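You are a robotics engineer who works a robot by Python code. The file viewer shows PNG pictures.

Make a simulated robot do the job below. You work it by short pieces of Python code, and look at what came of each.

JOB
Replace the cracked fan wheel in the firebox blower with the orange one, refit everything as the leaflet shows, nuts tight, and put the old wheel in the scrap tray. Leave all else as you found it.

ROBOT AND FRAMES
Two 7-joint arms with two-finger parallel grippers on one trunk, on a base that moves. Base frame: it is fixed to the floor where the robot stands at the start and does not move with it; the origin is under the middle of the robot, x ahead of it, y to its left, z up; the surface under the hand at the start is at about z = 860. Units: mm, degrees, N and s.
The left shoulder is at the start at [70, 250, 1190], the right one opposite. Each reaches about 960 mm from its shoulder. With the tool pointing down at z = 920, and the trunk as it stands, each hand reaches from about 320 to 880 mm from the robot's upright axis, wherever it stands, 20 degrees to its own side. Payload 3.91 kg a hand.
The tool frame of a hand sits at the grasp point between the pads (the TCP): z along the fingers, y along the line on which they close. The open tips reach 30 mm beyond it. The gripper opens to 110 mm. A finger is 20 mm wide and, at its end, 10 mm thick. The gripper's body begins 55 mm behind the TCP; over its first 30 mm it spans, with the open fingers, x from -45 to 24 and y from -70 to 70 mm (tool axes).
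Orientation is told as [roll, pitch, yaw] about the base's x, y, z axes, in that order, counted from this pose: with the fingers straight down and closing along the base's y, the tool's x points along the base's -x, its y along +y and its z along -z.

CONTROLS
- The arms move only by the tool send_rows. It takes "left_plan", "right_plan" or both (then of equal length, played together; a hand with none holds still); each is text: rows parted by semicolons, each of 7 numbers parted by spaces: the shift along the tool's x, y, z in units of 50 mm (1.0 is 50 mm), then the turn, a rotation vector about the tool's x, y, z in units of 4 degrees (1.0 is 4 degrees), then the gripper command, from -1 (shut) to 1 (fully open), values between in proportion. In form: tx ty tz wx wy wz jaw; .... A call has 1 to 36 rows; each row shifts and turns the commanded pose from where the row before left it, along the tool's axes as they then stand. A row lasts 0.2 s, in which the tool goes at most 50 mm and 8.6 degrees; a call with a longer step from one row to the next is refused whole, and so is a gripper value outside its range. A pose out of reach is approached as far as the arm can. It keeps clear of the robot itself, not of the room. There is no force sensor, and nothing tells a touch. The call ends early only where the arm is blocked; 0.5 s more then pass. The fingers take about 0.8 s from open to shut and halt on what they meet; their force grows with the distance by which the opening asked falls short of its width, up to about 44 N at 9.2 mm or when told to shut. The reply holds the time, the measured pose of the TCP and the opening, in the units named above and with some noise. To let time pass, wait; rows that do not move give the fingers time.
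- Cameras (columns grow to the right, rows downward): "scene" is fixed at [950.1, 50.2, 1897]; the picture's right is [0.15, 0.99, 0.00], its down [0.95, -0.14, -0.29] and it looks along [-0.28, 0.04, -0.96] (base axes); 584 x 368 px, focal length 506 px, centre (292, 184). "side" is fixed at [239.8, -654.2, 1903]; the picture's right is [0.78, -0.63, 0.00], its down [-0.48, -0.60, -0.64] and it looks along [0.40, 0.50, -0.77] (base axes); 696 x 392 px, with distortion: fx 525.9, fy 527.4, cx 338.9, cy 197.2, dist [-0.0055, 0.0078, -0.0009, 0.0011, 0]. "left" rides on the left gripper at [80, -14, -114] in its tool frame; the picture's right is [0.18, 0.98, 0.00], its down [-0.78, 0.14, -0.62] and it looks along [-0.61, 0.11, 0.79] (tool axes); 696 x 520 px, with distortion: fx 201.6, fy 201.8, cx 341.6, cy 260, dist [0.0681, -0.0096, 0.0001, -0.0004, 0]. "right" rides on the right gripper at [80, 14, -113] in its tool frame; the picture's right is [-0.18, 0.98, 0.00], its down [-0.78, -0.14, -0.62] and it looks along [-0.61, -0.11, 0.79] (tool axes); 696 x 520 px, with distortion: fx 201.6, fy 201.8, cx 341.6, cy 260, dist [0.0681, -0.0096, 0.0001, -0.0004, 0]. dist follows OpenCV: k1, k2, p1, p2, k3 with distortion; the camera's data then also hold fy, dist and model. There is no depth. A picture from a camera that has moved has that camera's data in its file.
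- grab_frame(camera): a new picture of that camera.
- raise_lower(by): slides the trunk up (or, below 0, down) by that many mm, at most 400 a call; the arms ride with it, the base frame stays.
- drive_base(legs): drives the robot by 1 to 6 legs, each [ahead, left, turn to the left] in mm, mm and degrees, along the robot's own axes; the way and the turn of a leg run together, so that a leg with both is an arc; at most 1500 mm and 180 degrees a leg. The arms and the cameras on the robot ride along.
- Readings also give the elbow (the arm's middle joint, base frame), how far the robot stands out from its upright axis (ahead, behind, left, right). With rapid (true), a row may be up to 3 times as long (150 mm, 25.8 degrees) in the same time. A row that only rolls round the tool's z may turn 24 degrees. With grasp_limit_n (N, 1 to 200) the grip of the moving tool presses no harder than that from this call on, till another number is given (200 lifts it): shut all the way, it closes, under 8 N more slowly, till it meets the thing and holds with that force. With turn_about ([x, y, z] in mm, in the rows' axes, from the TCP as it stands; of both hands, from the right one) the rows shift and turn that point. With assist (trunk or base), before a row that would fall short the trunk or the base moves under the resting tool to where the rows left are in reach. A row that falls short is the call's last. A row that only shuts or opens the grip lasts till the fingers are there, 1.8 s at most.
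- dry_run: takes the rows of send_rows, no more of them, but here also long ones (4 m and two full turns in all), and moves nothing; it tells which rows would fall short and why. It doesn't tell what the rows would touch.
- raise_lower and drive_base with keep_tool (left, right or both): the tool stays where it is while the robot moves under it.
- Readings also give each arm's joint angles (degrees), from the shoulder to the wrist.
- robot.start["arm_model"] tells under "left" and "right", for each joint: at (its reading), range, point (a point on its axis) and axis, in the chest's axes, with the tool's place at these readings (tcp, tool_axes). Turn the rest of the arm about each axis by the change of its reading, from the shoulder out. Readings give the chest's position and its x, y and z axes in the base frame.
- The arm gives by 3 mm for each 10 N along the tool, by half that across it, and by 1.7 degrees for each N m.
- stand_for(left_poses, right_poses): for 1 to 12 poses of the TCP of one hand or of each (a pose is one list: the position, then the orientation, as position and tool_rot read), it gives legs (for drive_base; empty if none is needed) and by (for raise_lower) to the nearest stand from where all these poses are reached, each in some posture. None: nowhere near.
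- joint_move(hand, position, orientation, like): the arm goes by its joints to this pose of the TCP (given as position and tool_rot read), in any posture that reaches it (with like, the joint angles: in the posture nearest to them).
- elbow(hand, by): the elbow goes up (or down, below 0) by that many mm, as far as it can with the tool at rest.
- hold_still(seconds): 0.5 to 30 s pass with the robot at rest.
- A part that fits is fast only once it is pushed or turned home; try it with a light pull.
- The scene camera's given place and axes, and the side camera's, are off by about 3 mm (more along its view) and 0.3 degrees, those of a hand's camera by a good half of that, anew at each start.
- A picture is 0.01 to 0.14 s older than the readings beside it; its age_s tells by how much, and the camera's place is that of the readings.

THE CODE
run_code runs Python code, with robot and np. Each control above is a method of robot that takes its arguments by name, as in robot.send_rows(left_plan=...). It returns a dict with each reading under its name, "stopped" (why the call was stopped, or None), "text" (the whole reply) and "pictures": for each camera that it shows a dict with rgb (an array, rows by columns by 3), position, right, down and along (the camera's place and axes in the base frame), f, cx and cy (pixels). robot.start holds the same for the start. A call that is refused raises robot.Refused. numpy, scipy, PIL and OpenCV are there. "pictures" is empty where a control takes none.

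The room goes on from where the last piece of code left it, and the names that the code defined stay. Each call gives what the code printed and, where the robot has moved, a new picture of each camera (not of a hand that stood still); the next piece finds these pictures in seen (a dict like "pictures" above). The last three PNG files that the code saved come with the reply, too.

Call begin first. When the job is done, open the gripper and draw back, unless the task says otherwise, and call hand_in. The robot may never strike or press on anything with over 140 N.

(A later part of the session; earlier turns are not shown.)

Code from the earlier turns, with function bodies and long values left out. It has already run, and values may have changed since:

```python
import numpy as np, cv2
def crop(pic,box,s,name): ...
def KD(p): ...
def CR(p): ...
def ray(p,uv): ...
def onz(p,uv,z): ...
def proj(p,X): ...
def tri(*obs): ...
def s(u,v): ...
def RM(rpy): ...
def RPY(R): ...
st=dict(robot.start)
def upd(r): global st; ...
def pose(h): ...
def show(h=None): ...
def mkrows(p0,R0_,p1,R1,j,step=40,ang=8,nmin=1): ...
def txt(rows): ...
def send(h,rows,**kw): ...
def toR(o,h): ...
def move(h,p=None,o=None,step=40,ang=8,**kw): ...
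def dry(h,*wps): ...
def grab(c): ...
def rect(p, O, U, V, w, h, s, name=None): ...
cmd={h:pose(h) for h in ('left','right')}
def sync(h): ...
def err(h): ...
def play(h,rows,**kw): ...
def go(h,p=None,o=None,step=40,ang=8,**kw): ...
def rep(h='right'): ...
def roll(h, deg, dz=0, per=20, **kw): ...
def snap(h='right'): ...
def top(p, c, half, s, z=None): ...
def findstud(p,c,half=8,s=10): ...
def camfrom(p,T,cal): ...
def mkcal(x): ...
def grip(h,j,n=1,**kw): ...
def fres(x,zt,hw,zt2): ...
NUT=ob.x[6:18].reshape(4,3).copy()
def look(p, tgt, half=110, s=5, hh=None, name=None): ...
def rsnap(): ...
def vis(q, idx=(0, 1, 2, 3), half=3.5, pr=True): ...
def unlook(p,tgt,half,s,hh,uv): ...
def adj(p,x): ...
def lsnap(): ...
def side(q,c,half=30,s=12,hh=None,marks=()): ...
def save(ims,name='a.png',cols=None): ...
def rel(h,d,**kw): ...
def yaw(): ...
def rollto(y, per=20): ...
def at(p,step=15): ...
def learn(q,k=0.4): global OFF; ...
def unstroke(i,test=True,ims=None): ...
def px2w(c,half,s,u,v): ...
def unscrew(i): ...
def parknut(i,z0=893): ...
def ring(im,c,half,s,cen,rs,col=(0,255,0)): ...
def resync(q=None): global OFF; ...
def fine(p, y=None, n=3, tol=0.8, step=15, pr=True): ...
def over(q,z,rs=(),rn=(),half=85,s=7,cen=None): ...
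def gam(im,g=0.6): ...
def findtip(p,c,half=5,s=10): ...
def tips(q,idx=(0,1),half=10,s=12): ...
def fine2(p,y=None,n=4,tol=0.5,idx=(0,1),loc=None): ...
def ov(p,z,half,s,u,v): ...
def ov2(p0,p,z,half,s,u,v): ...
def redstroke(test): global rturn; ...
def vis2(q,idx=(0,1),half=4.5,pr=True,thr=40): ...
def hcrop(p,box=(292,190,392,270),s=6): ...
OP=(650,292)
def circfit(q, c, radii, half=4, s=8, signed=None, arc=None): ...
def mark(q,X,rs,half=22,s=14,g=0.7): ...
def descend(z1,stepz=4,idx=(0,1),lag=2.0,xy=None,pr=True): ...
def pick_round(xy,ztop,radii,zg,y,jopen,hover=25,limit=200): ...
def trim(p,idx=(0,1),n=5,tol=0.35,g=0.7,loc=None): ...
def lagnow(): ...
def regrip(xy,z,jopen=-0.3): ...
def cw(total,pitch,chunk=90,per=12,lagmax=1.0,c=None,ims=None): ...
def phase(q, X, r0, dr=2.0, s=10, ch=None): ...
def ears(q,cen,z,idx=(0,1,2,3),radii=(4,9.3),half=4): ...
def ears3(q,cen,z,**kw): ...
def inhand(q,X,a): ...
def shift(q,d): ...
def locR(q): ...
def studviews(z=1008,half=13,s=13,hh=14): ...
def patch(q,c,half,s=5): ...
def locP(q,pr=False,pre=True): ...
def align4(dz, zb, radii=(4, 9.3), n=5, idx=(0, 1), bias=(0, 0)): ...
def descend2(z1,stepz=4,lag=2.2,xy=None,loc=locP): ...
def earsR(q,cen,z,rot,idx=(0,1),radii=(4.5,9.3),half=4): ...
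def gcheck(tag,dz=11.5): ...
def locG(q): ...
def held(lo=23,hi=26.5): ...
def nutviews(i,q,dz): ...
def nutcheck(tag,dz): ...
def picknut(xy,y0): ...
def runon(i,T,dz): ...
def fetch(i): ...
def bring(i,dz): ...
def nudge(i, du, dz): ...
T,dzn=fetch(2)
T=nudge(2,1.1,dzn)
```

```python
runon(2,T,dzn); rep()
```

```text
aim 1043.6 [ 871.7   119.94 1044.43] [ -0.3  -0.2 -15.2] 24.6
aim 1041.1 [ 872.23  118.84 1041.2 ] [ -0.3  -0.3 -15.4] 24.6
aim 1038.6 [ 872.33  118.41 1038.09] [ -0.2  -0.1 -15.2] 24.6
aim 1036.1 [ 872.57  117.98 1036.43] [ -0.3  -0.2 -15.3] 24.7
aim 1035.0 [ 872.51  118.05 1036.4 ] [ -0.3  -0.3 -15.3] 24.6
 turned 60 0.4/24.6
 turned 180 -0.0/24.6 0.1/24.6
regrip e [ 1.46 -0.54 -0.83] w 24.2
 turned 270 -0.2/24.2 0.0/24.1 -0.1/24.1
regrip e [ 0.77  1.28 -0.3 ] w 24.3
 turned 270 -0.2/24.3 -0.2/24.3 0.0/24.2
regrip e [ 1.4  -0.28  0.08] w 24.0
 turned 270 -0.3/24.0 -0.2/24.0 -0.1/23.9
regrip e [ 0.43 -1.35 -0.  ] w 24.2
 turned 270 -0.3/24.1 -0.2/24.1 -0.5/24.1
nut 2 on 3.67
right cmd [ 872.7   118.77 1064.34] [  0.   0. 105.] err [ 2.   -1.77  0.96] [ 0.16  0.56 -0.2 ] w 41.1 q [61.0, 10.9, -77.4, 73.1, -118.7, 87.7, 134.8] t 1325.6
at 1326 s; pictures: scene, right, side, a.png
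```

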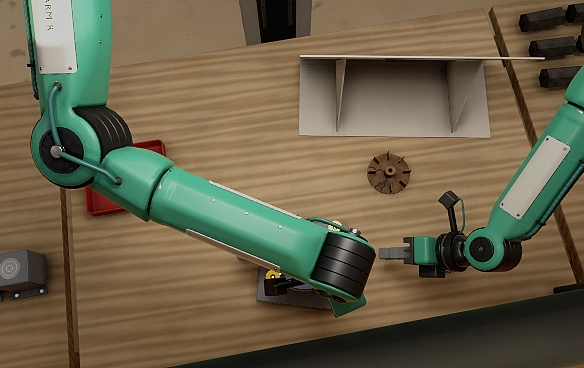

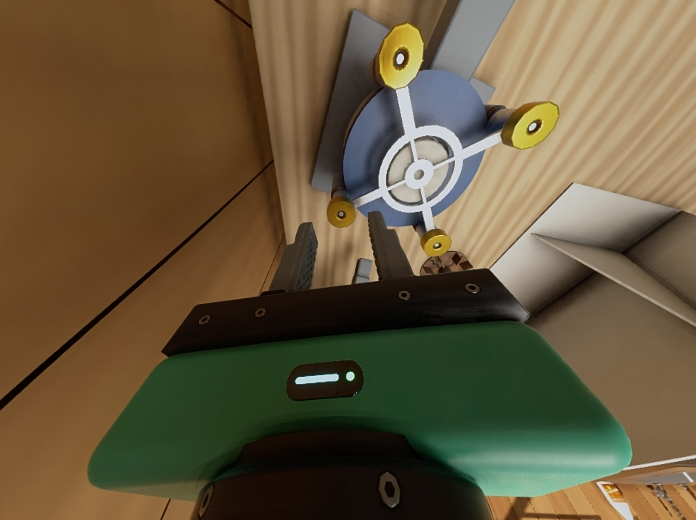

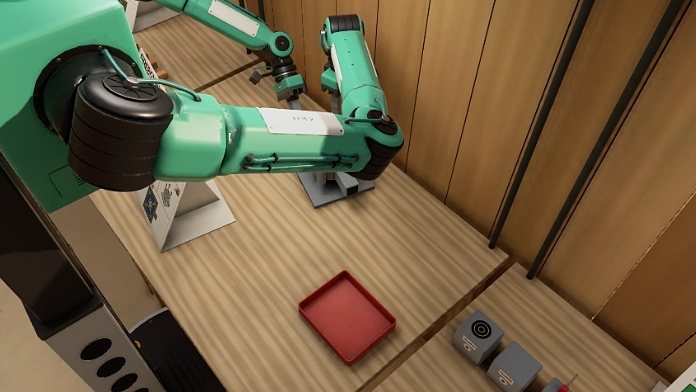

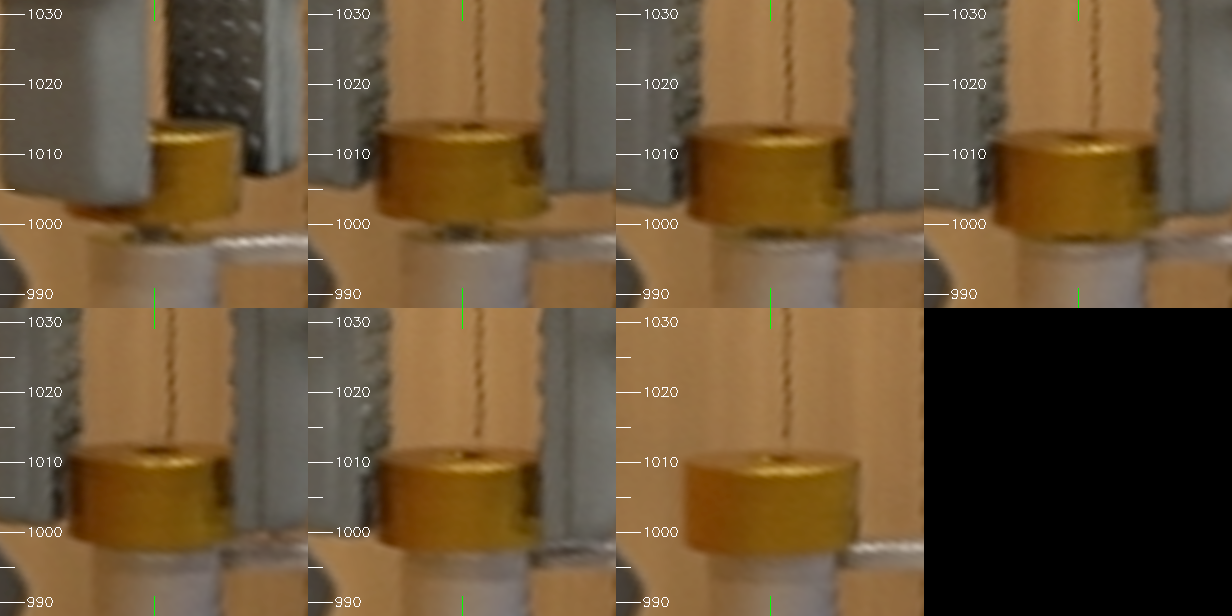

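```python
def nphase(i):
    q=rsnap()
    try:
        X,r,_=circfit(q,[*NUT[i,:2],1010.2],[3.8,12.4])
        return phase(q,X,12.4,1.5),X,q
    except Exception as e:
        return None,None,q
def over(i):
    p=cmd['right'][0].copy(); resync(); go('right',[p[0],p[1],1066],[0,0,round((yaw()-15)/30)*30+15],step=25); rollto(375); at([*NUT[i,:2],1066],step=35)
    fine([*NUT[i,:2],1048],375)
over(1); print(nphase(1)[:2])
regrip(NUT[1,:2],1029.5); print(nphase(1)[:2])
base=err('right')[1][2]; w0=st['right_gripper_width']; done=0
while done<200:
    d=30 if done<90 else 6
    roll('right',d,per=6); done+=d
    lag=err('right')[1][2]-base; ph=nphase(1)[0]
    print(done,'lag %.1f w %.1f'%(lag,st['right_gripper_width']),ph)
    if lag>1.0 or st['right_gripper_width']>w0+0.6: break
rep()
```

```text
fine [ 777.89  143.14 1048.  ] e [ 0.44 -0.45 -0.56] er [0.14 0.25 0.3 ] k 1
(np.float64(27.639560899971876), array([ 776.59,  143.94, 1010.2 ]))
regrip e [1.99 1.07 0.53] w 24.0
(np.float64(28.467204730411773), array([ 776.89,  143.94, 1010.2 ]))
30 lag 0.2 w 23.9 8.454168471370835
60 lag 0.2 w 23.9 7.274283196555872
90 lag 0.2 w 24.0 19.465868720639428
96 lag 0.3 w 24.0 15.047419843012264
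102 lag 0.2 w 24.0 13.404273248086382
108 lag 0.8 w 24.0 10.39803951508482
114 lag 0.4 w 24.0 7.720039390761083
120 lag 0.5 w 24.0 0.3814368447169884
126 lag 0.2 w 24.0 23.237479973959836
132 lag 0.4 w 24.0 12.340128021017286
138 lag 0.6 w 24.0 6.808708270911487
144 lag 0.7 w 24.0 2.306730108976517
150 lag 0.5 w 24.0 26.69218853808244
156 lag 0.7 w 24.0 16.93074014093407
162 lag 0.5 w 24.0 12.532947527421245
168 lag 0.5 w 24.0 8.907374895792318
174 lag 0.7 w 24.0 18.576763317553265
180 lag 0.7 w 24.0 8.08302135453645
186 lag 0.8 w 24.0 25.086491290099733
192 lag 0.7 w 24.0 7.138625018504665
198 lag 0.8 w 24.0 0.6883534045398799
204 lag 1.0 w 24.0 10.538542799931607
right cmd [ 776.5   142.39 1029.13] [  0.   0. 171.] err [1.3  1.61 0.27] [-0.03 -0.2   0.7 ] w 24.0 q [52.7, 12.2, -78.7, 87.2, -126.8, 89.8, 79.5] t 1349.0
at 1349 s; pictures: scene, right, side
```

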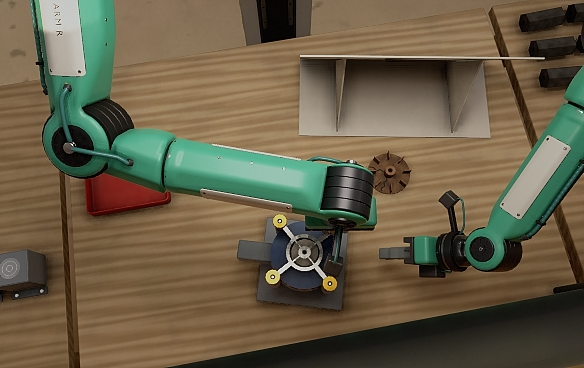

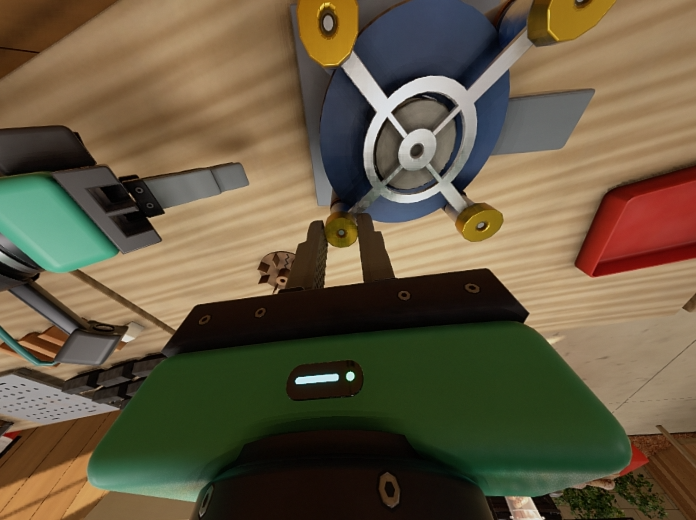

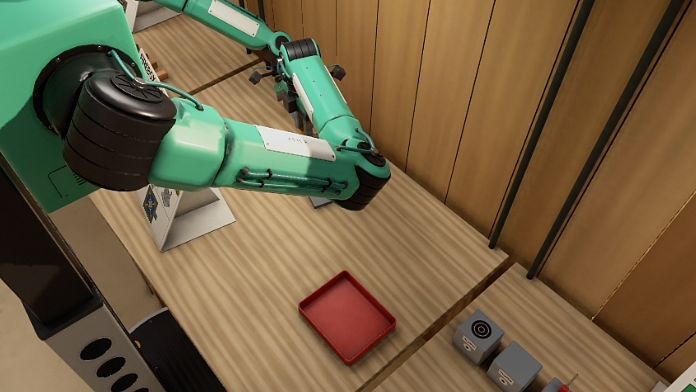

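```python
ims=[]
for k in range(10):
    roll('right',5,per=5); done+=5
    lag=err('right')[1][2]-base; ph,X,q=nphase(1)
    print(done,'lag %.1f w %.1f'%(lag,st['right_gripper_width']),'%.1f'%ph,'q7',st['right_joint_angles'][6] if 'right_joint_angles' in st else '')
    ims.append(top(q,X,18,8))
    if lag>2.0 or st['right_gripper_width']>w0+0.5: break
save(ims,cols=5); rep()
```

```text
209 lag 1.1 w 24.0 9.1 q7 
214 lag 0.9 w 24.0 0.6 q7 
219 lag 1.1 w 24.4 25.9 q7 
224 lag 1.4 w 24.4 21.0 q7 
229 lag 1.2 w 24.4 18.0 q7 
234 lag 1.1 w 24.4 10.8 q7 
239 lag 1.4 w 24.5 9.6 q7 
244 lag 1.1 w 24.7 10.2 q7 
right cmd [ 776.5   142.39 1029.13] [  0.   0. 131.] err [0.3  1.41 1.47] [ 0.26 -0.3   0.8 ] w 24.7 q [47.5, 11.1, -71.7, 87.4, -132.5, 94.0, 115.8] t 1353.2
at 1353 s; pictures: scene, right, side, a.png
```

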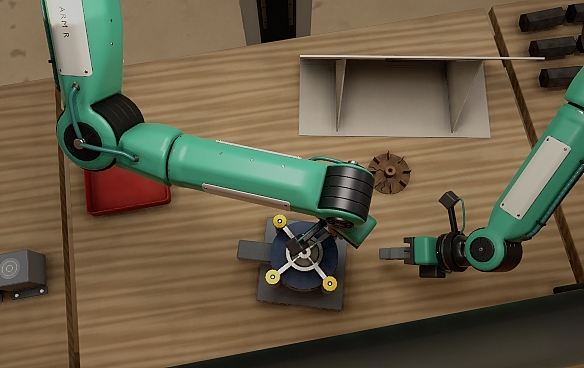

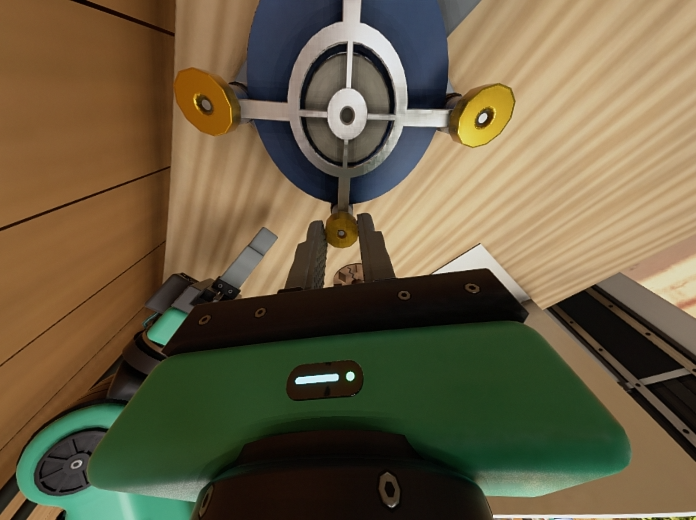

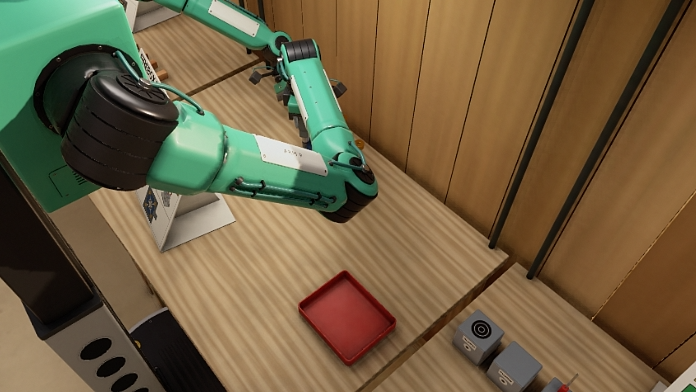

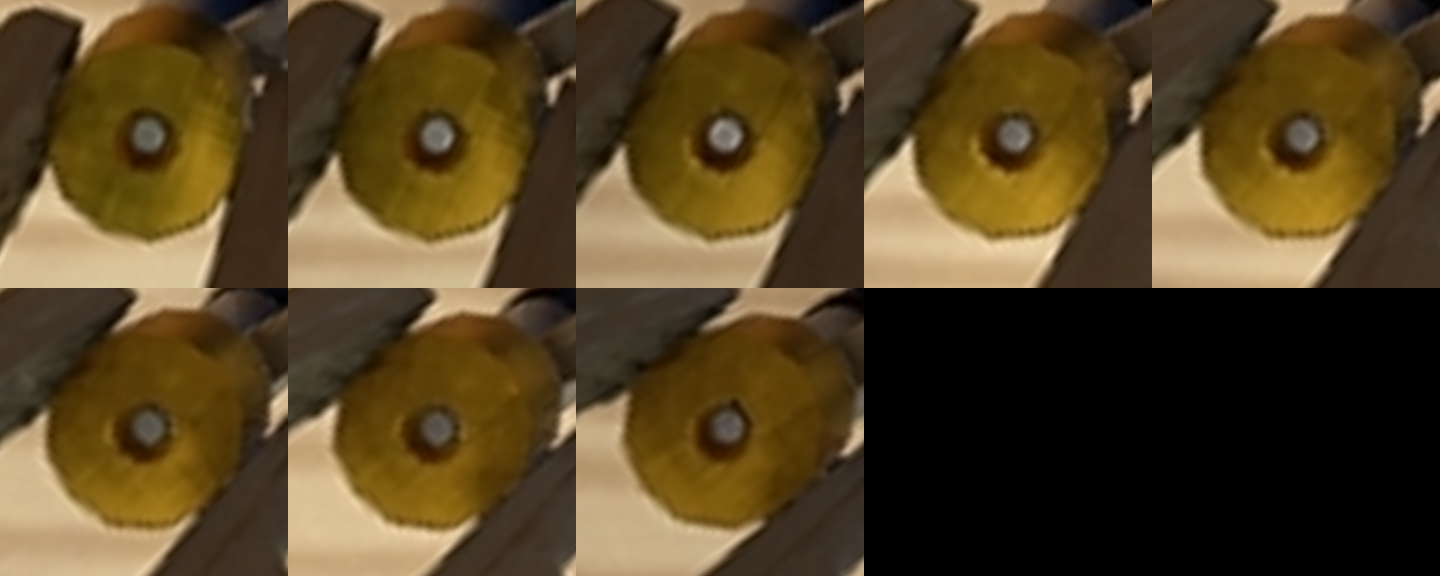

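```python
ims=[]
for k in range(5):
    roll('right',5,per=5); done+=5
    lag=err('right')[1][2]-base; ph,X,q=nphase(1)
    print(done,'lag %.1f w %.1f'%(lag,st['right_gripper_width']),'%.1f'%ph)
    ims.append(top(q,X,18,8))
    if lag>2.5: break
roll('right',-1.2); grip('right',-0.25); ph,X,q=nphase(1); print('open',ph); ims.append(top(q,X,18,8))
rel('right',[0,0,35],step=10); ims.append(gam(side(lsnap(),[*NUT[1,:2],1010],18,8),0.8))
save(ims,cols=4); rep()
```

```text
249 lag 0.6 w 24.8 9.6
254 lag 0.5 w 24.7 6.2
259 lag 0.4 w 24.3 4.0
264 lag 0.9 w 24.3 5.3
269 lag 1.2 w 24.3 5.1
open 5.693013993619263
right cmd [ 776.5   142.39 1064.13] [  0.    0.  107.2] err [-0.3   0.41  0.07] [ 0.12 -0.38  0.  ] w 41.4 q [45.9, 10.0, -65.8, 90.6, -134.7, 100.8, 139.2] t 1358.2
at 1358 s; pictures: scene, right, side, a.png
```

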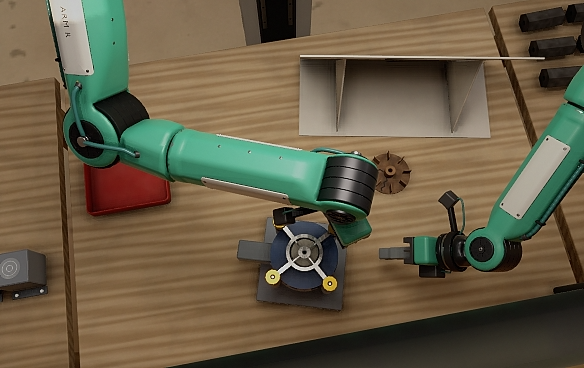

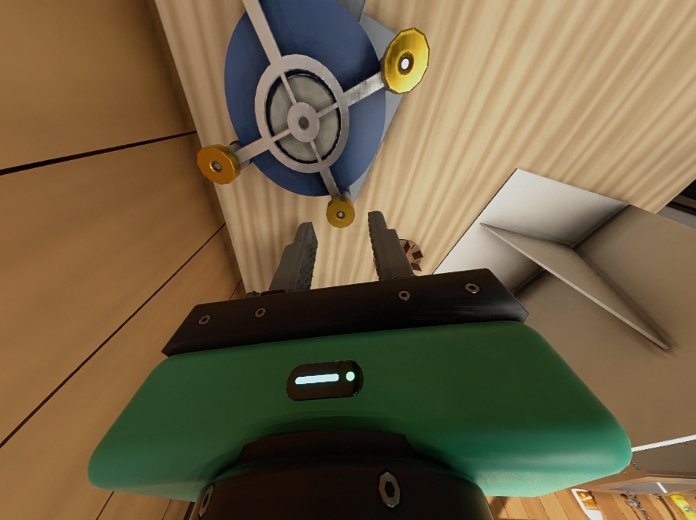

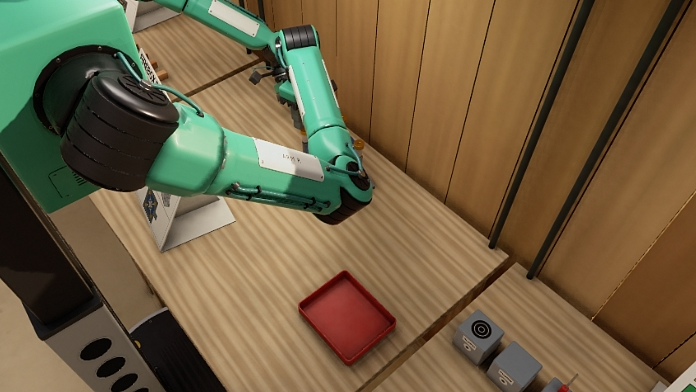

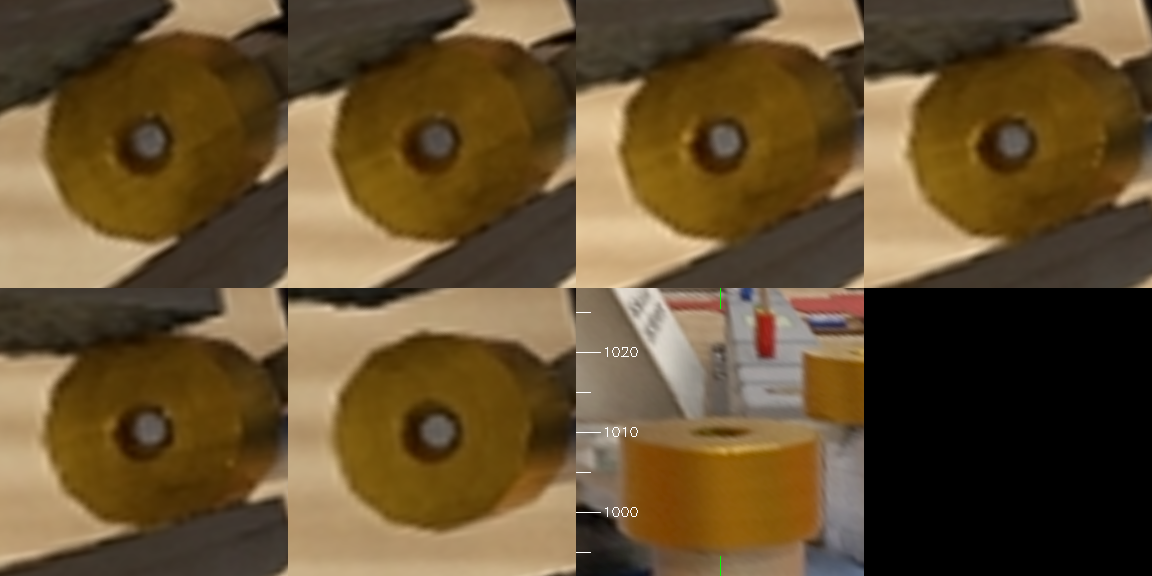

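```python
def tighten(i,fast=150):
    over(i); ph0=nphase(i)[0]
    regrip(NUT[i,:2],1029.5)
    base=err('right')[1][2]; w0=st['right_gripper_width']; done=0; slip=None; log=[]
    while done<270:
        d=min(30 if done<fast else 6,270-done)
        roll('right',d,per=6); done+=d
        lag=err('right')[1][2]-base; ph,X,q=nphase(i); w=st['right_gripper_width']
        log.append('%d:%.1f/%.1f/%.0f'%(done,lag,w,ph))
        if lag>1.0 or w>w0+0.4: fast=0
        if slip is None and w>min(w0,24.2)+0.55 and done>6: slip=done
        if lag>2.5 or (slip is not None and done>=slip+30): break
    print(' '.join(log)); roll('right',-1.2); grip('right',-0.25); ph,X,q=nphase(i); print('nut',i,'phase before %.1f after %.1f'%(ph0,ph),'slip from',slip)
    ims=[top(q,X,18,8)]; rel('right',[0,0,35],step=10); ims.append(gam(side(lsnap(),[*NUT[i,:2],1010],18,8),0.8)); return ims
save(tighten(3)); rep()
```

```text
fine [ 847.65   22.79 1048.  ] e [0.39 0.27 0.51] er [ 0.29  0.08 -0.3 ] k 2
regrip e [-0.16  0.04 -0.42] w 24.2
30:0.2/24.2/27 60:0.3/24.2/28 90:0.2/24.1/2 120:0.2/24.2/3 150:0.5/24.2/3 156:0.7/24.2/29 162:0.4/24.2/27 168:0.5/24.2/19 174:0.6/24.2/8 180:0.8/24.2/3 186:0.9/24.2/29 192:1.0/24.2/22 198:0.9/24.2/16 204:0.6/24.2/10 210:1.0/24.2/4 216:0.9/24.3/1 222:0.8/24.3/25 228:0.8/24.3/17 234:0.8/24.3/12 240:0.6/24.4/9 246:0.8/24.7/6 252:0.5/24.7/1 258:0.5/24.6/28 264:0.2/24.3/1 270:0.9/24.3/5
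nut 3 phase before 27.9 after 5.1 slip from None
right cmd [ 847.65   22.79 1064.5 ] [  0.    0.  106.2] err [ 0.05 -0.79 -0.5 ] [-0.29 -0.08  0.3 ] w 41.1 q [53.2, 23.2, -68.7, 86.9, -124.1, 92.4, 130.1] t 1389.4
at 1389 s; pictures: scene, right, side, a.png
```

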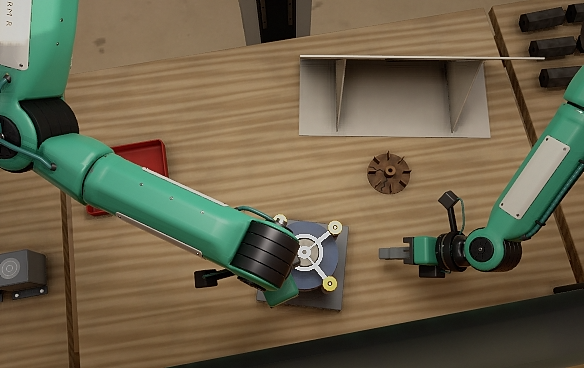

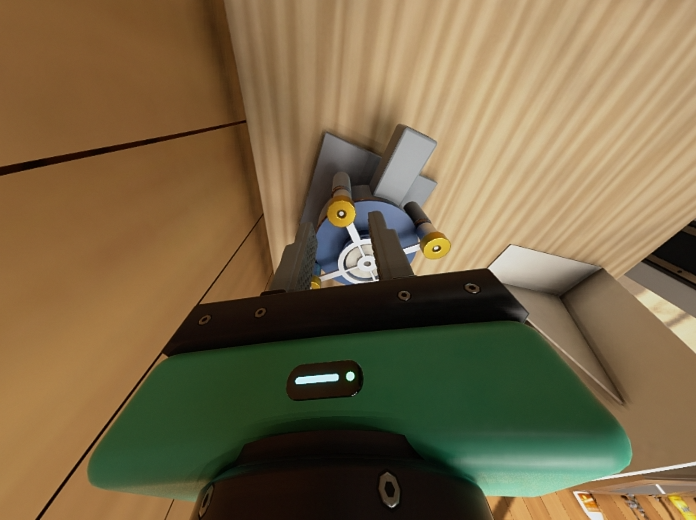

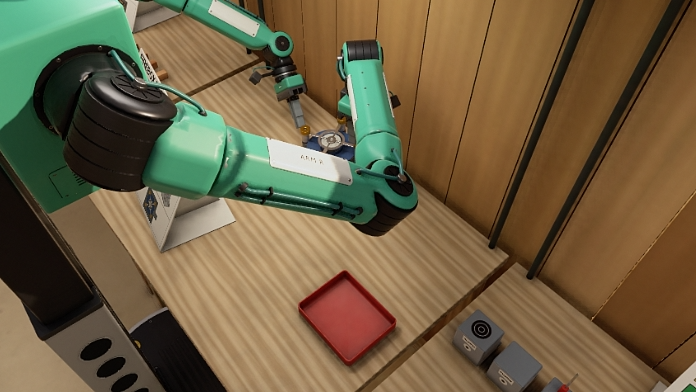

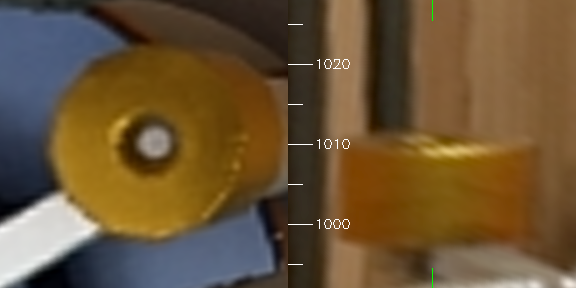

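```python
ims=tighten(0)+tighten(2); save(ims,cols=4); rep()
```

```text
fine [ 752.59   48.06 1048.  ] e [0.63 0.31 0.53] er [ 0.32 -0.02 -0.1 ] k 0
regrip e [-0.7  -0.16 -1.46] w 24.1
30:-0.0/24.1/28 60:-0.0/24.1/9 90:-0.1/24.1/8 120:-0.1/24.1/6 150:0.1/24.1/3 156:0.2/24.1/5 162:0.1/24.1/24 168:0.3/24.1/17 174:0.6/24.1/12 180:0.2/24.1/3 186:0.6/24.1/24 192:0.4/24.1/20 198:0.7/24.1/15 204:0.5/24.1/7 210:0.5/24.1/27 216:0.6/24.1/27 222:0.6/24.1/23 228:0.6/24.1/21 234:0.5/24.1/12 240:0.8/24.1/7 246:0.9/24.1/2 252:0.9/24.4/25 258:1.1/24.4/20 264:1.0/24.4/14 270:1.1/24.4/7
nut 0 phase before 1.1 after 6.2 slip from None
fine [ 873.    117.82 1048.  ] e [ 0.37 -0.07 -0.12] er [ 0.15 -0.17 -0.1 ] k 0
regrip e [-0.55  1.66 -1.08] w 24.4
30:-0.0/24.3/20 60:0.0/24.3/2 90:0.2/24.3/27 120:0.0/24.3/0 150:0.2/24.3/3 156:0.5/24.3/25 162:0.5/24.3/17 168:0.6/24.3/15 174:0.8/24.3/8 180:0.8/24.3/1 186:0.5/24.3/25 192:0.7/24.3/19 198:0.5/24.3/11 204:0.6/24.4/8 210:0.5/24.4/1 216:0.7/24.4/12 222:0.9/24.4/22 228:1.0/24.4/20 234:1.1/24.4/14 240:1.0/24.4/7 246:1.2/24.4/2 252:1.0/24.1/26 258:1.0/24.1/19 264:1.1/24.1/16 270:1.1/24.1/8
nut 2 phase before 1.4 after 5.2 slip from None
right cmd [ 873.38  116.66 1065.26] [  0.    0.  106.2] err [-1.18 -0.16  0.54] [-0.03  0.1  -0.1 ] w 41.2 q [57.9, 10.3, -72.2, 73.9, -123.4, 90.8, 132.1] t 1446.3
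at 1446 s; pictures: scene, right, side, a.png
```

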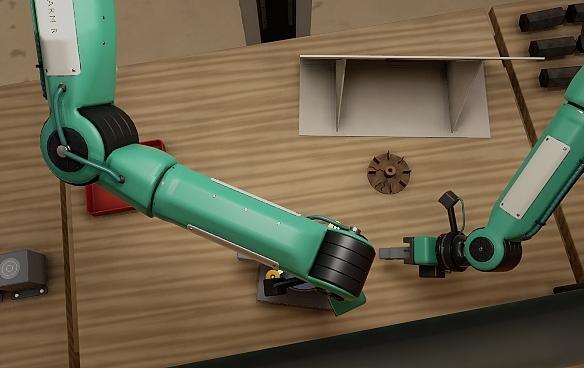

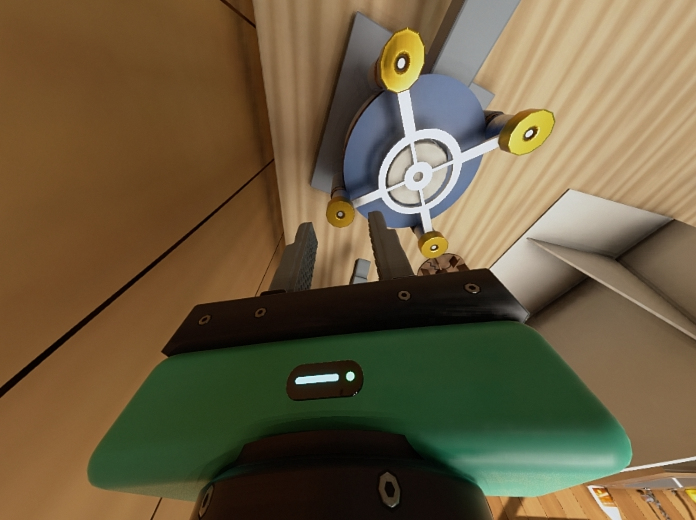

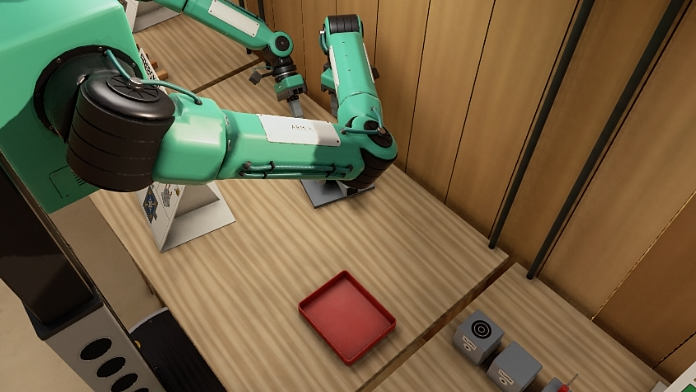

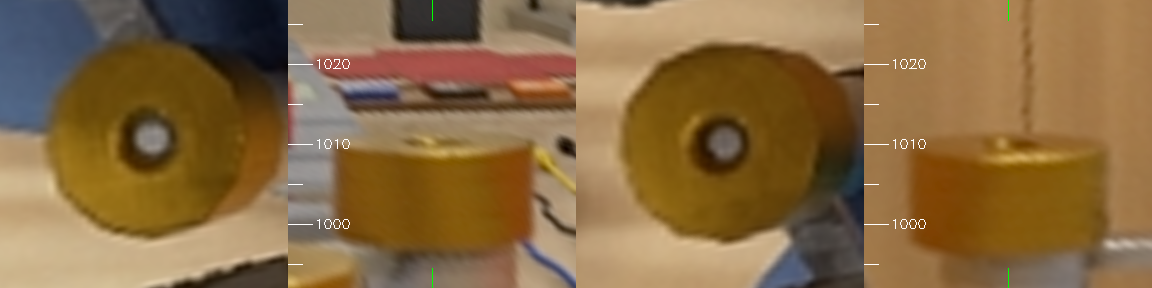

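```python
def snug(i,mx=72):
    over(i); ph0=nphase(i)[0]
    regrip(NUT[i,:2],1029.5)
    base=err('right')[1][2]; w0=st['right_gripper_width']; done=0; log=[]; phs=[]
    while done<mx:
        roll('right',6,per=6); done+=6
        lag=err('right')[1][2]-base; ph,X,q=nphase(i); w=st['right_gripper_width']; phs.append(ph)
        log.append('%d:%.1f/%.1f/%.0f'%(done,lag,w,ph))
        if lag>2.5: break
        if len(phs)>=5 and abs(np.mean(np.exp(2j*np.pi*np.array(phs[-5:])/30)))>0.85: break
    print('w0',w0,' '.join(log)); roll('right',-1.2); grip('right',-0.25); ph,X,q=nphase(i); print('nut',i,'phase before %.1f after %.1f'%(ph0,ph))
    ims=[top(q,X,18,8)]; rel('right',[0,0,35],step=10); ims.append(gam(side(lsnap(),[*NUT[i,:2],1010],18,8),0.8)); return ims
ims=snug(0)+snug(2); save(ims,cols=4); rep()
```

```text
fine [ 752.59   48.06 1048.  ] e [-0.58  0.98 -0.33] er [0.07 0.12 0.2 ] k 2
regrip e [-1.2  -0.02 -0.62] w 24.6
w0 24.6 6:1.3/24.6/27 12:0.6/24.7/1 18:0.9/25.0/28 24:0.7/24.3/30 30:0.8/24.3/29
nut 0 phase before 5.0 after 1.1
fine [ 873.    117.82 1048.  ] e [-0.3   0.16 -0.7 ] er [-0.34  0.12 -0.3 ] k 2
regrip e [ 0.06 -1.41 -0.68] w 24.6
w0 24.6 6:1.3/24.6/1 12:1.1/24.7/3 18:0.6/24.7/2 24:0.7/24.4/1 30:1.0/24.4/29
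nut 2 phase before 4.4 after 5.8
right cmd [ 872.95  118.81 1064.98] [  0.    0.  -13.8] err [ 0.55 -0.81  1.22] [-0.22 -0.05  0.1 ] w 41.4 q [72.9, 12.0, -96.2, 74.1, -104.0, 76.2, -101.6] t 1475.6
at 1476 s; pictures: scene, right, side, a.png
```

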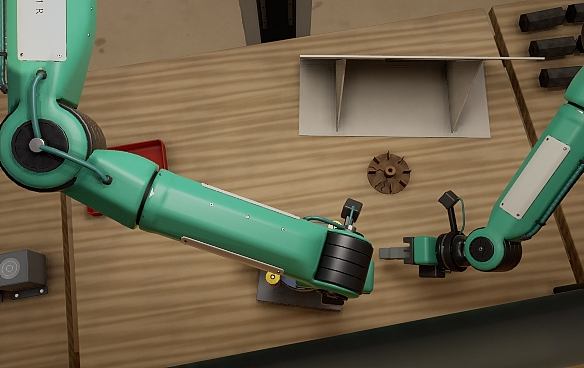

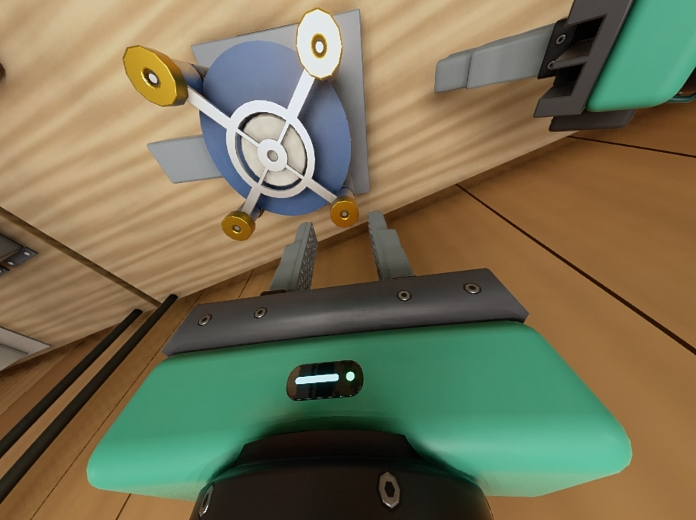

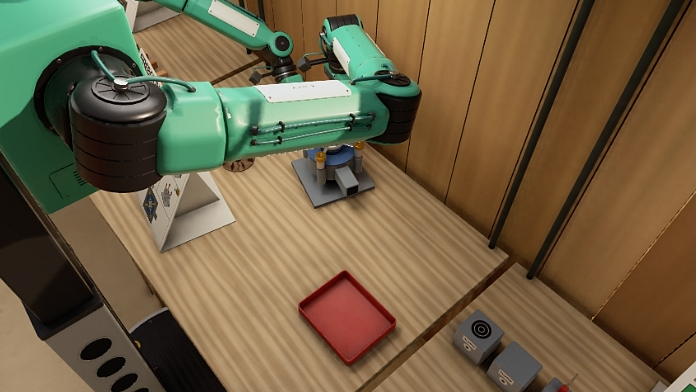

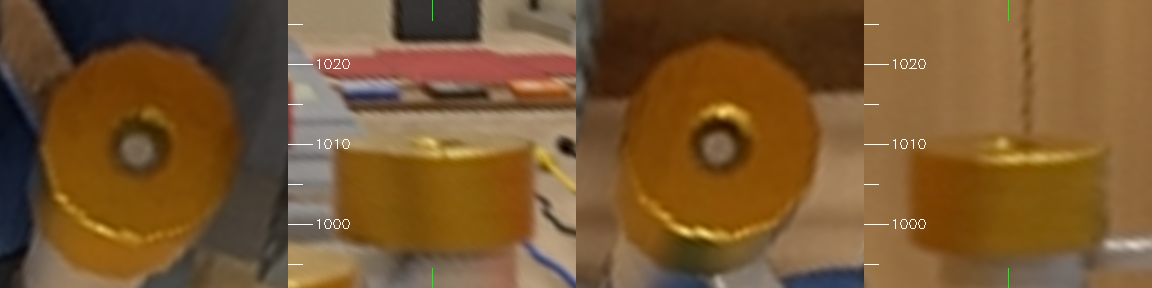

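```python
ims=snug(1)+snug(3); save(ims,cols=4); rep()
```

```text
fine [ 777.89  143.14 1048.  ] e [ 0.74  0.81 -0.11] er [-0.33 -0.3   0.2 ] k 2
regrip e [-0.07 -2.09 -0.15] w 24.2
w0 24.2 6:0.8/24.2/1 12:0.6/24.2/26 18:1.2/24.2/21 24:0.6/24.7/20 30:0.8/24.9/17 36:0.2/24.4/14 42:0.7/24.3/8 48:1.0/24.3/15 54:0.6/24.8/19 60:0.7/24.8/17 66:0.5/24.8/15 72:0.6/24.3/8
nut 1 phase before 6.8 after 18.1
fine [ 847.65   22.79 1048.  ] e [ 0.41 -0.35 -0.29] er [-0.1  -0.03  0.3 ] k 0
regrip e [0.95 0.29 0.72] w 24.2
w0 24.2 6:1.1/24.1/0 12:0.7/24.9/27 18:1.0/24.7/27 24:0.5/24.2/27 30:0.6/24.5/28
nut 3 phase before 3.6 after 29.7
right cmd [ 847.65   22.79 1064.5 ] [  0.    0.  -13.8] err [0.75 0.01 3.  ] [-0.39 -0.32 -0.2 ] w 41.1 q [72.6, 25.5, -96.6, 87.2, -106.1, 75.6, -101.2] t 1503.9
at 1504 s; pictures: scene, right, side, a.png
```

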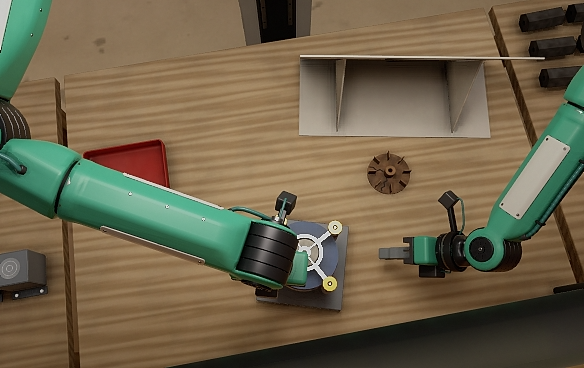

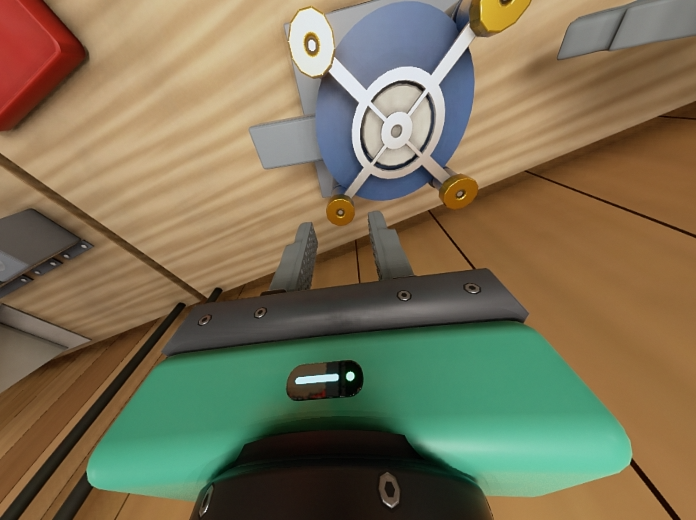

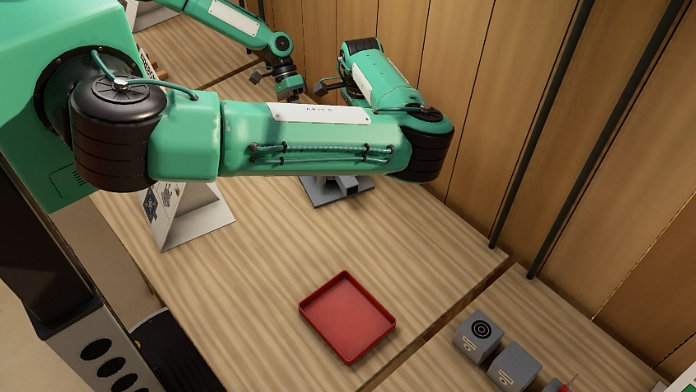

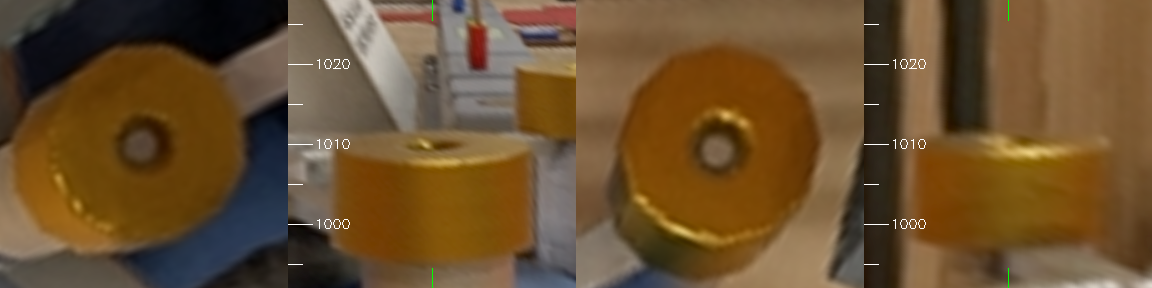

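```python
print({k:v for k,v in st.items() if k not in('text','pictures')})
resync(); go('right',[847,23,1075],[0,0,-15],step=20); rollto(375); 
print(dry('right',([700,-150,1075],[0,0,15]),([600,-252,1040],[0,0,15]),([585,-252,905],[0,0,15])))
```

```text
{'stopped': None, 'time': 1503.9, 'left_position': [831.3, 255.7, 942.2], 'left_tool_rot': [-44.0, 5.1, -9.8], 'left_gripper_width': 5.5, 'left_joint angles': [58.6, 33.2, -98.2, 66.3, 128.7, -50.2, -2.4], 'left_elbow': [613.6, 567.9, 1283.6], 'right_position': [848.4, 22.8, 1067.5], 'right_tool_rot': [-0.3, -0.4, -14.0], 'right_gripper_width': 41.1, 'right_joint angles': [72.6, 25.5, -96.6, 87.2, -106.1, 75.6, -101.2], 'right_elbow': [671.3, -290.5, 1359.2], 'trunk travel left (down, up)': [-905.0, 35.0], 'robot x, y, heading': [253.4, 112.3, 0.2], 'stands out': [665.0, 290.0, 530.0, 479.0], 'chest position': [256.6, 113.8, 1468.1], 'chest axes': [[1.0, 0.0001, -0.0043], [-0.0001, 1.0, -0.0005], [0.0043, 0.0005, 1.0]], 'arm_model': {'left': {'at': [80.63, 35.82, -58.5, 88.03, 80.5, -115.33, 47.91], 'range': [[-66.0, 170.0], [-23.0, 147.0], [-147.0, 147.0], [2.0, 144.0], [-164.0, 164.0], [-115.0, 115.0], [-172.0, 172.0]], 'point': [[65.2, 174.6, 0.6], [65.2, 250.2, 0.6], [161.3, 320.4, -14.9], [396.9, 470.5, -42.3], [483.9, 403.2, 6.0], [635.6, 234.4, 114.7], [636.0, 234.4, 59.7]], 'axis': [[0.0, -1.0, 0.0002], [0.1589, 0.0002, 0.9873], [-0.8005, -0.5853, 0.1289], [0.1664, -0.4238, -0.8903], [-0.6029, 0.6708, -0.432], [-0.7421, -0.6703, -0.0051], [-0.0069, 0.0, 1.0]], 'slides': [False, False, False, False, False, False, False], 'tcp': [636.9, 234.4, -75.3], 'tool_axes': [[-1.0, 0.0, -0.0069], [0.0, 1.0, 0.0], [0.0069, 0.0, -1.0]]}, 'right': {'at': [70.8, 48.46, -53.17, 126.5, -87.39, 115.2, -105.52], 'range': [[-66.0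, 170.0], [-23.0, 147.0], [-147.0, 147.0], [2.0, 144.0], [-164.0, 164.0], [-115.0, 115.0], [-172.0, 172.0]], 'point': [[65.2, -174.2, 0.6], [65.2, -249.8, 0.6], [140.4, -339.6, -25.2], [331.3, -538.6, -78.1], [378.7, -441.1, -26.6], [438.9, -221.7, 80.9], [439.3, -221.7, 25.9]], 'axis': [[0.0, -1.0, 0.0002], [-0.3251, -0.0001, -0.9457], [0.6271, -0.7485, -0.2155], [-0.1641, -0.3973, 0.9029], [0.2391, 0.872, 0.4272], [-0.9635, 0.2676, -0.0069], [0.0071, -0.0004, -1.0]], 'slides': [False, False, False, False, False, False, False], 'tcp': [440.2, -221.8, -109.1], 'tool_axes': [[-1.0, 0.0, -0.0071], [0.0, 1.0, -0.0004], [0.0071, -0.0004, -1.0]]}}, "left joints allow a turn about the tool's z of": [170.0, -190.0], 'taken': '', "right joints allow a turn about the tool's z of": [310.0, -70.0]}
every row is in reach
{'stopped': None, 'text': 'every row is in reach', 'every row is in reach': '', 'pictures': {}}
at 1505 s; pictures: scene, right, side
```

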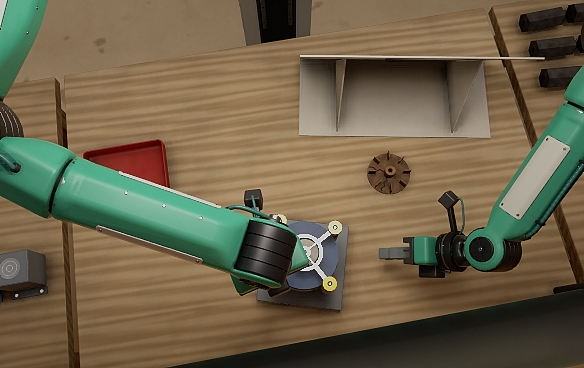

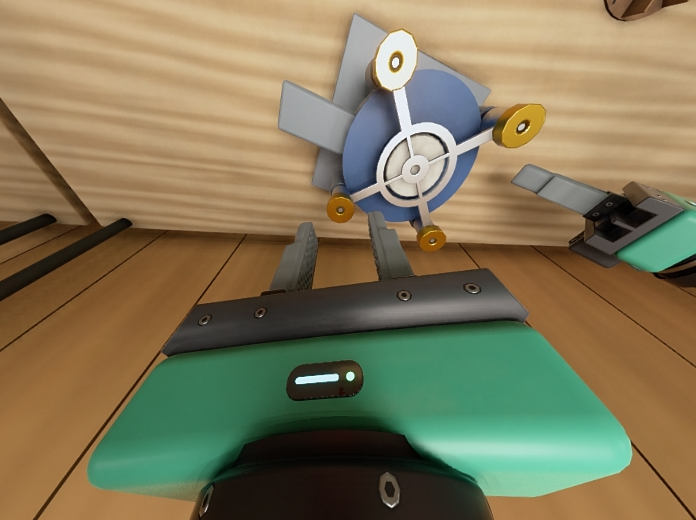

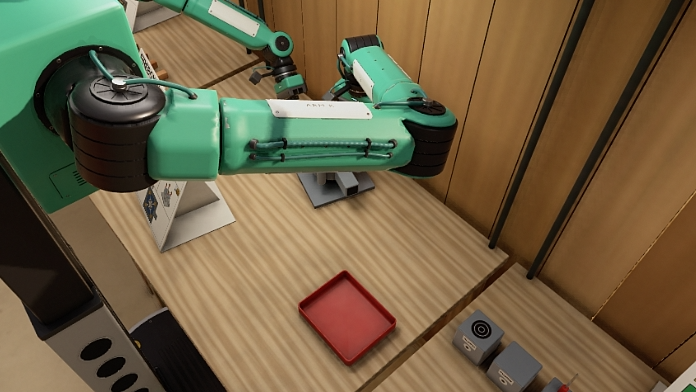

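```python
at([720,-100,1075],step=35); rollto(105); at([600,-230,1060],step=35); q1=fine([590,-250,1000],105)
rep(); print(st['right_elbow'])
ims=[top(q1,[585,-252,z],130,2.5) for z in (862,885)]
save(ims)
```

```text
fine [ 590. -250. 1000.] e [-0.03  0.45  0.16] er [-0.04 -0.22  0.1 ] k 2
right cmd [ 590. -250. 1000.] [  0.   0. 105.] err [-0.3  1.5  0.1] [-0.04 -0.22  0.1 ] w 41.1 q [26.5, 73.3, -70.4, 123.5, -129.7, 65.9, 130.7] t 1515.4
[384.6, -511.9, 1352.4]
at 1515 s; pictures: scene, right, side, a.png
```

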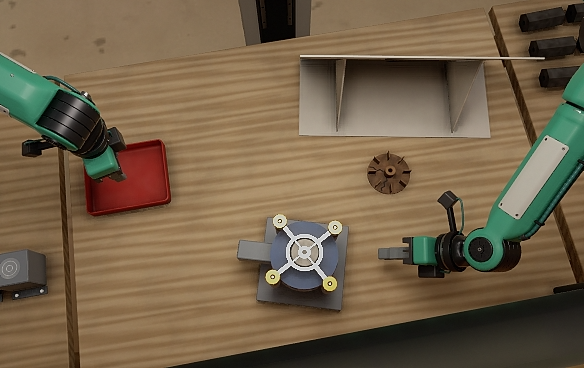

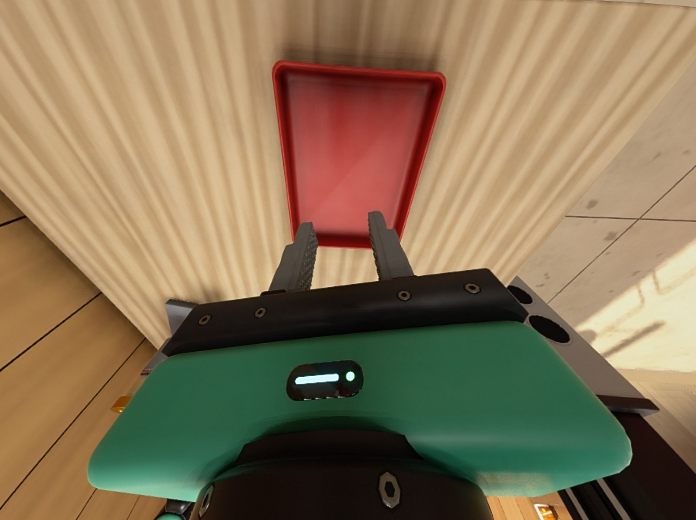

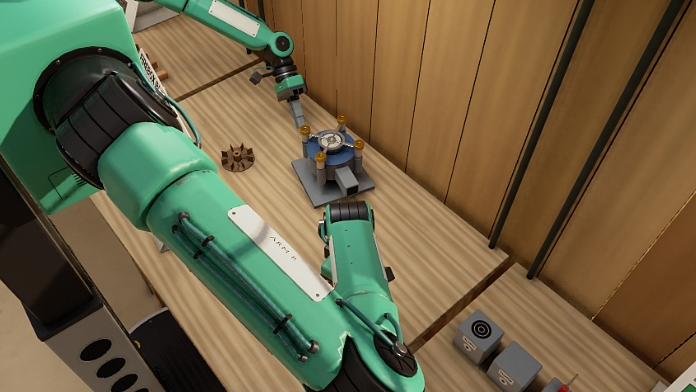

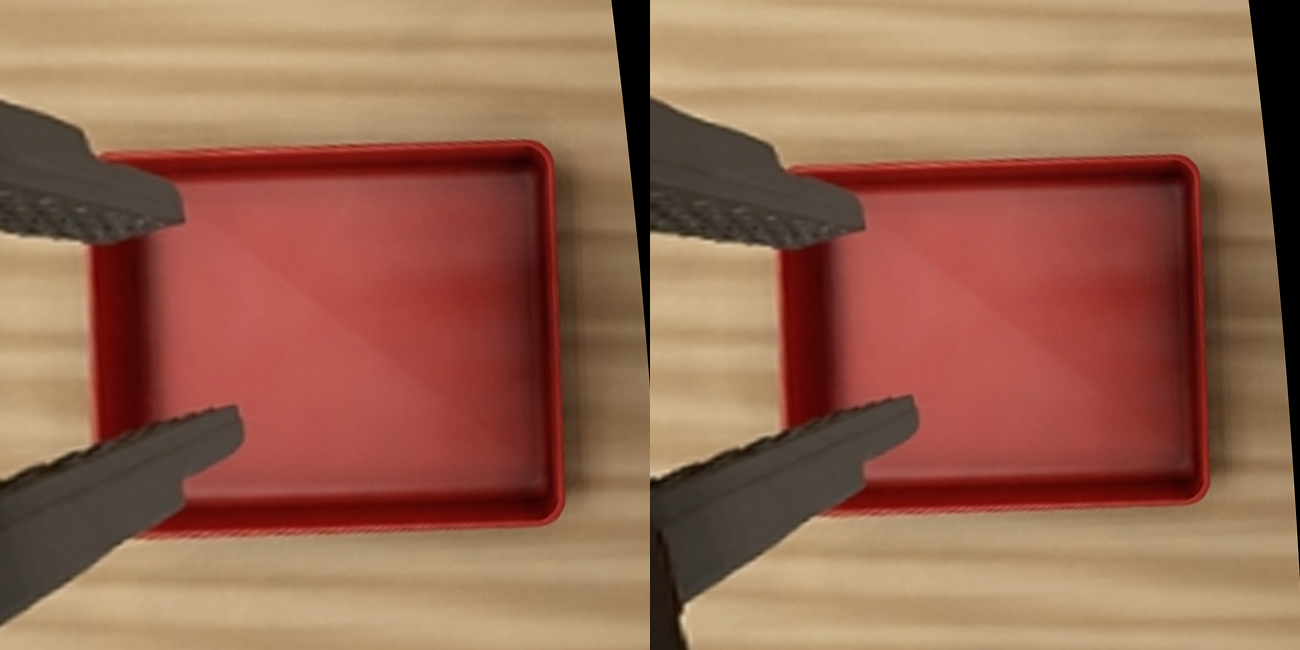

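```python
TR=np.array([581.,-259.])
print(cmd['left'][0], OP)
dry('left',([831,290,1000],[-44,5,-10]),([831,380,1150],[-44,5,-10]),([800,480,1200],[-20,0,0]))
go('left',[831,290,1000],step=20); go('left',[831,380,1150],step=30); print(st['left_elbow'],st['stopped'])
go('left',[800,480,1200],[-20,0,0],step=30); print(st['left_elbow'],st['stopped'],st['left_position'],st['left_joint angles'])
at([600,-230,1060],step=30); at([660,0,1060],step=35); rep()
```

```text
[831. 256. 942.] (650, 292)
every row is in reach
[554.9, 680.7, 1405.5] None
[484.3, 729.7, 1458.6] None [800.5, 478.8, 1200.9] [87.0, 68.4, -99.9, 101.7, 103.9, -67.1, 28.3]
right cmd [ 660.   -0. 1060.] [  0.   0. 105.] err [-1.2  2.9 -0.2] [-0.14 -0.25  0.1 ] w 41.1 q [41.1, 35.2, -72.6, 119.1, -130.8, 96.3, 150.1] t 1523.9
at 1524 s; pictures: scene, right, left, side
```

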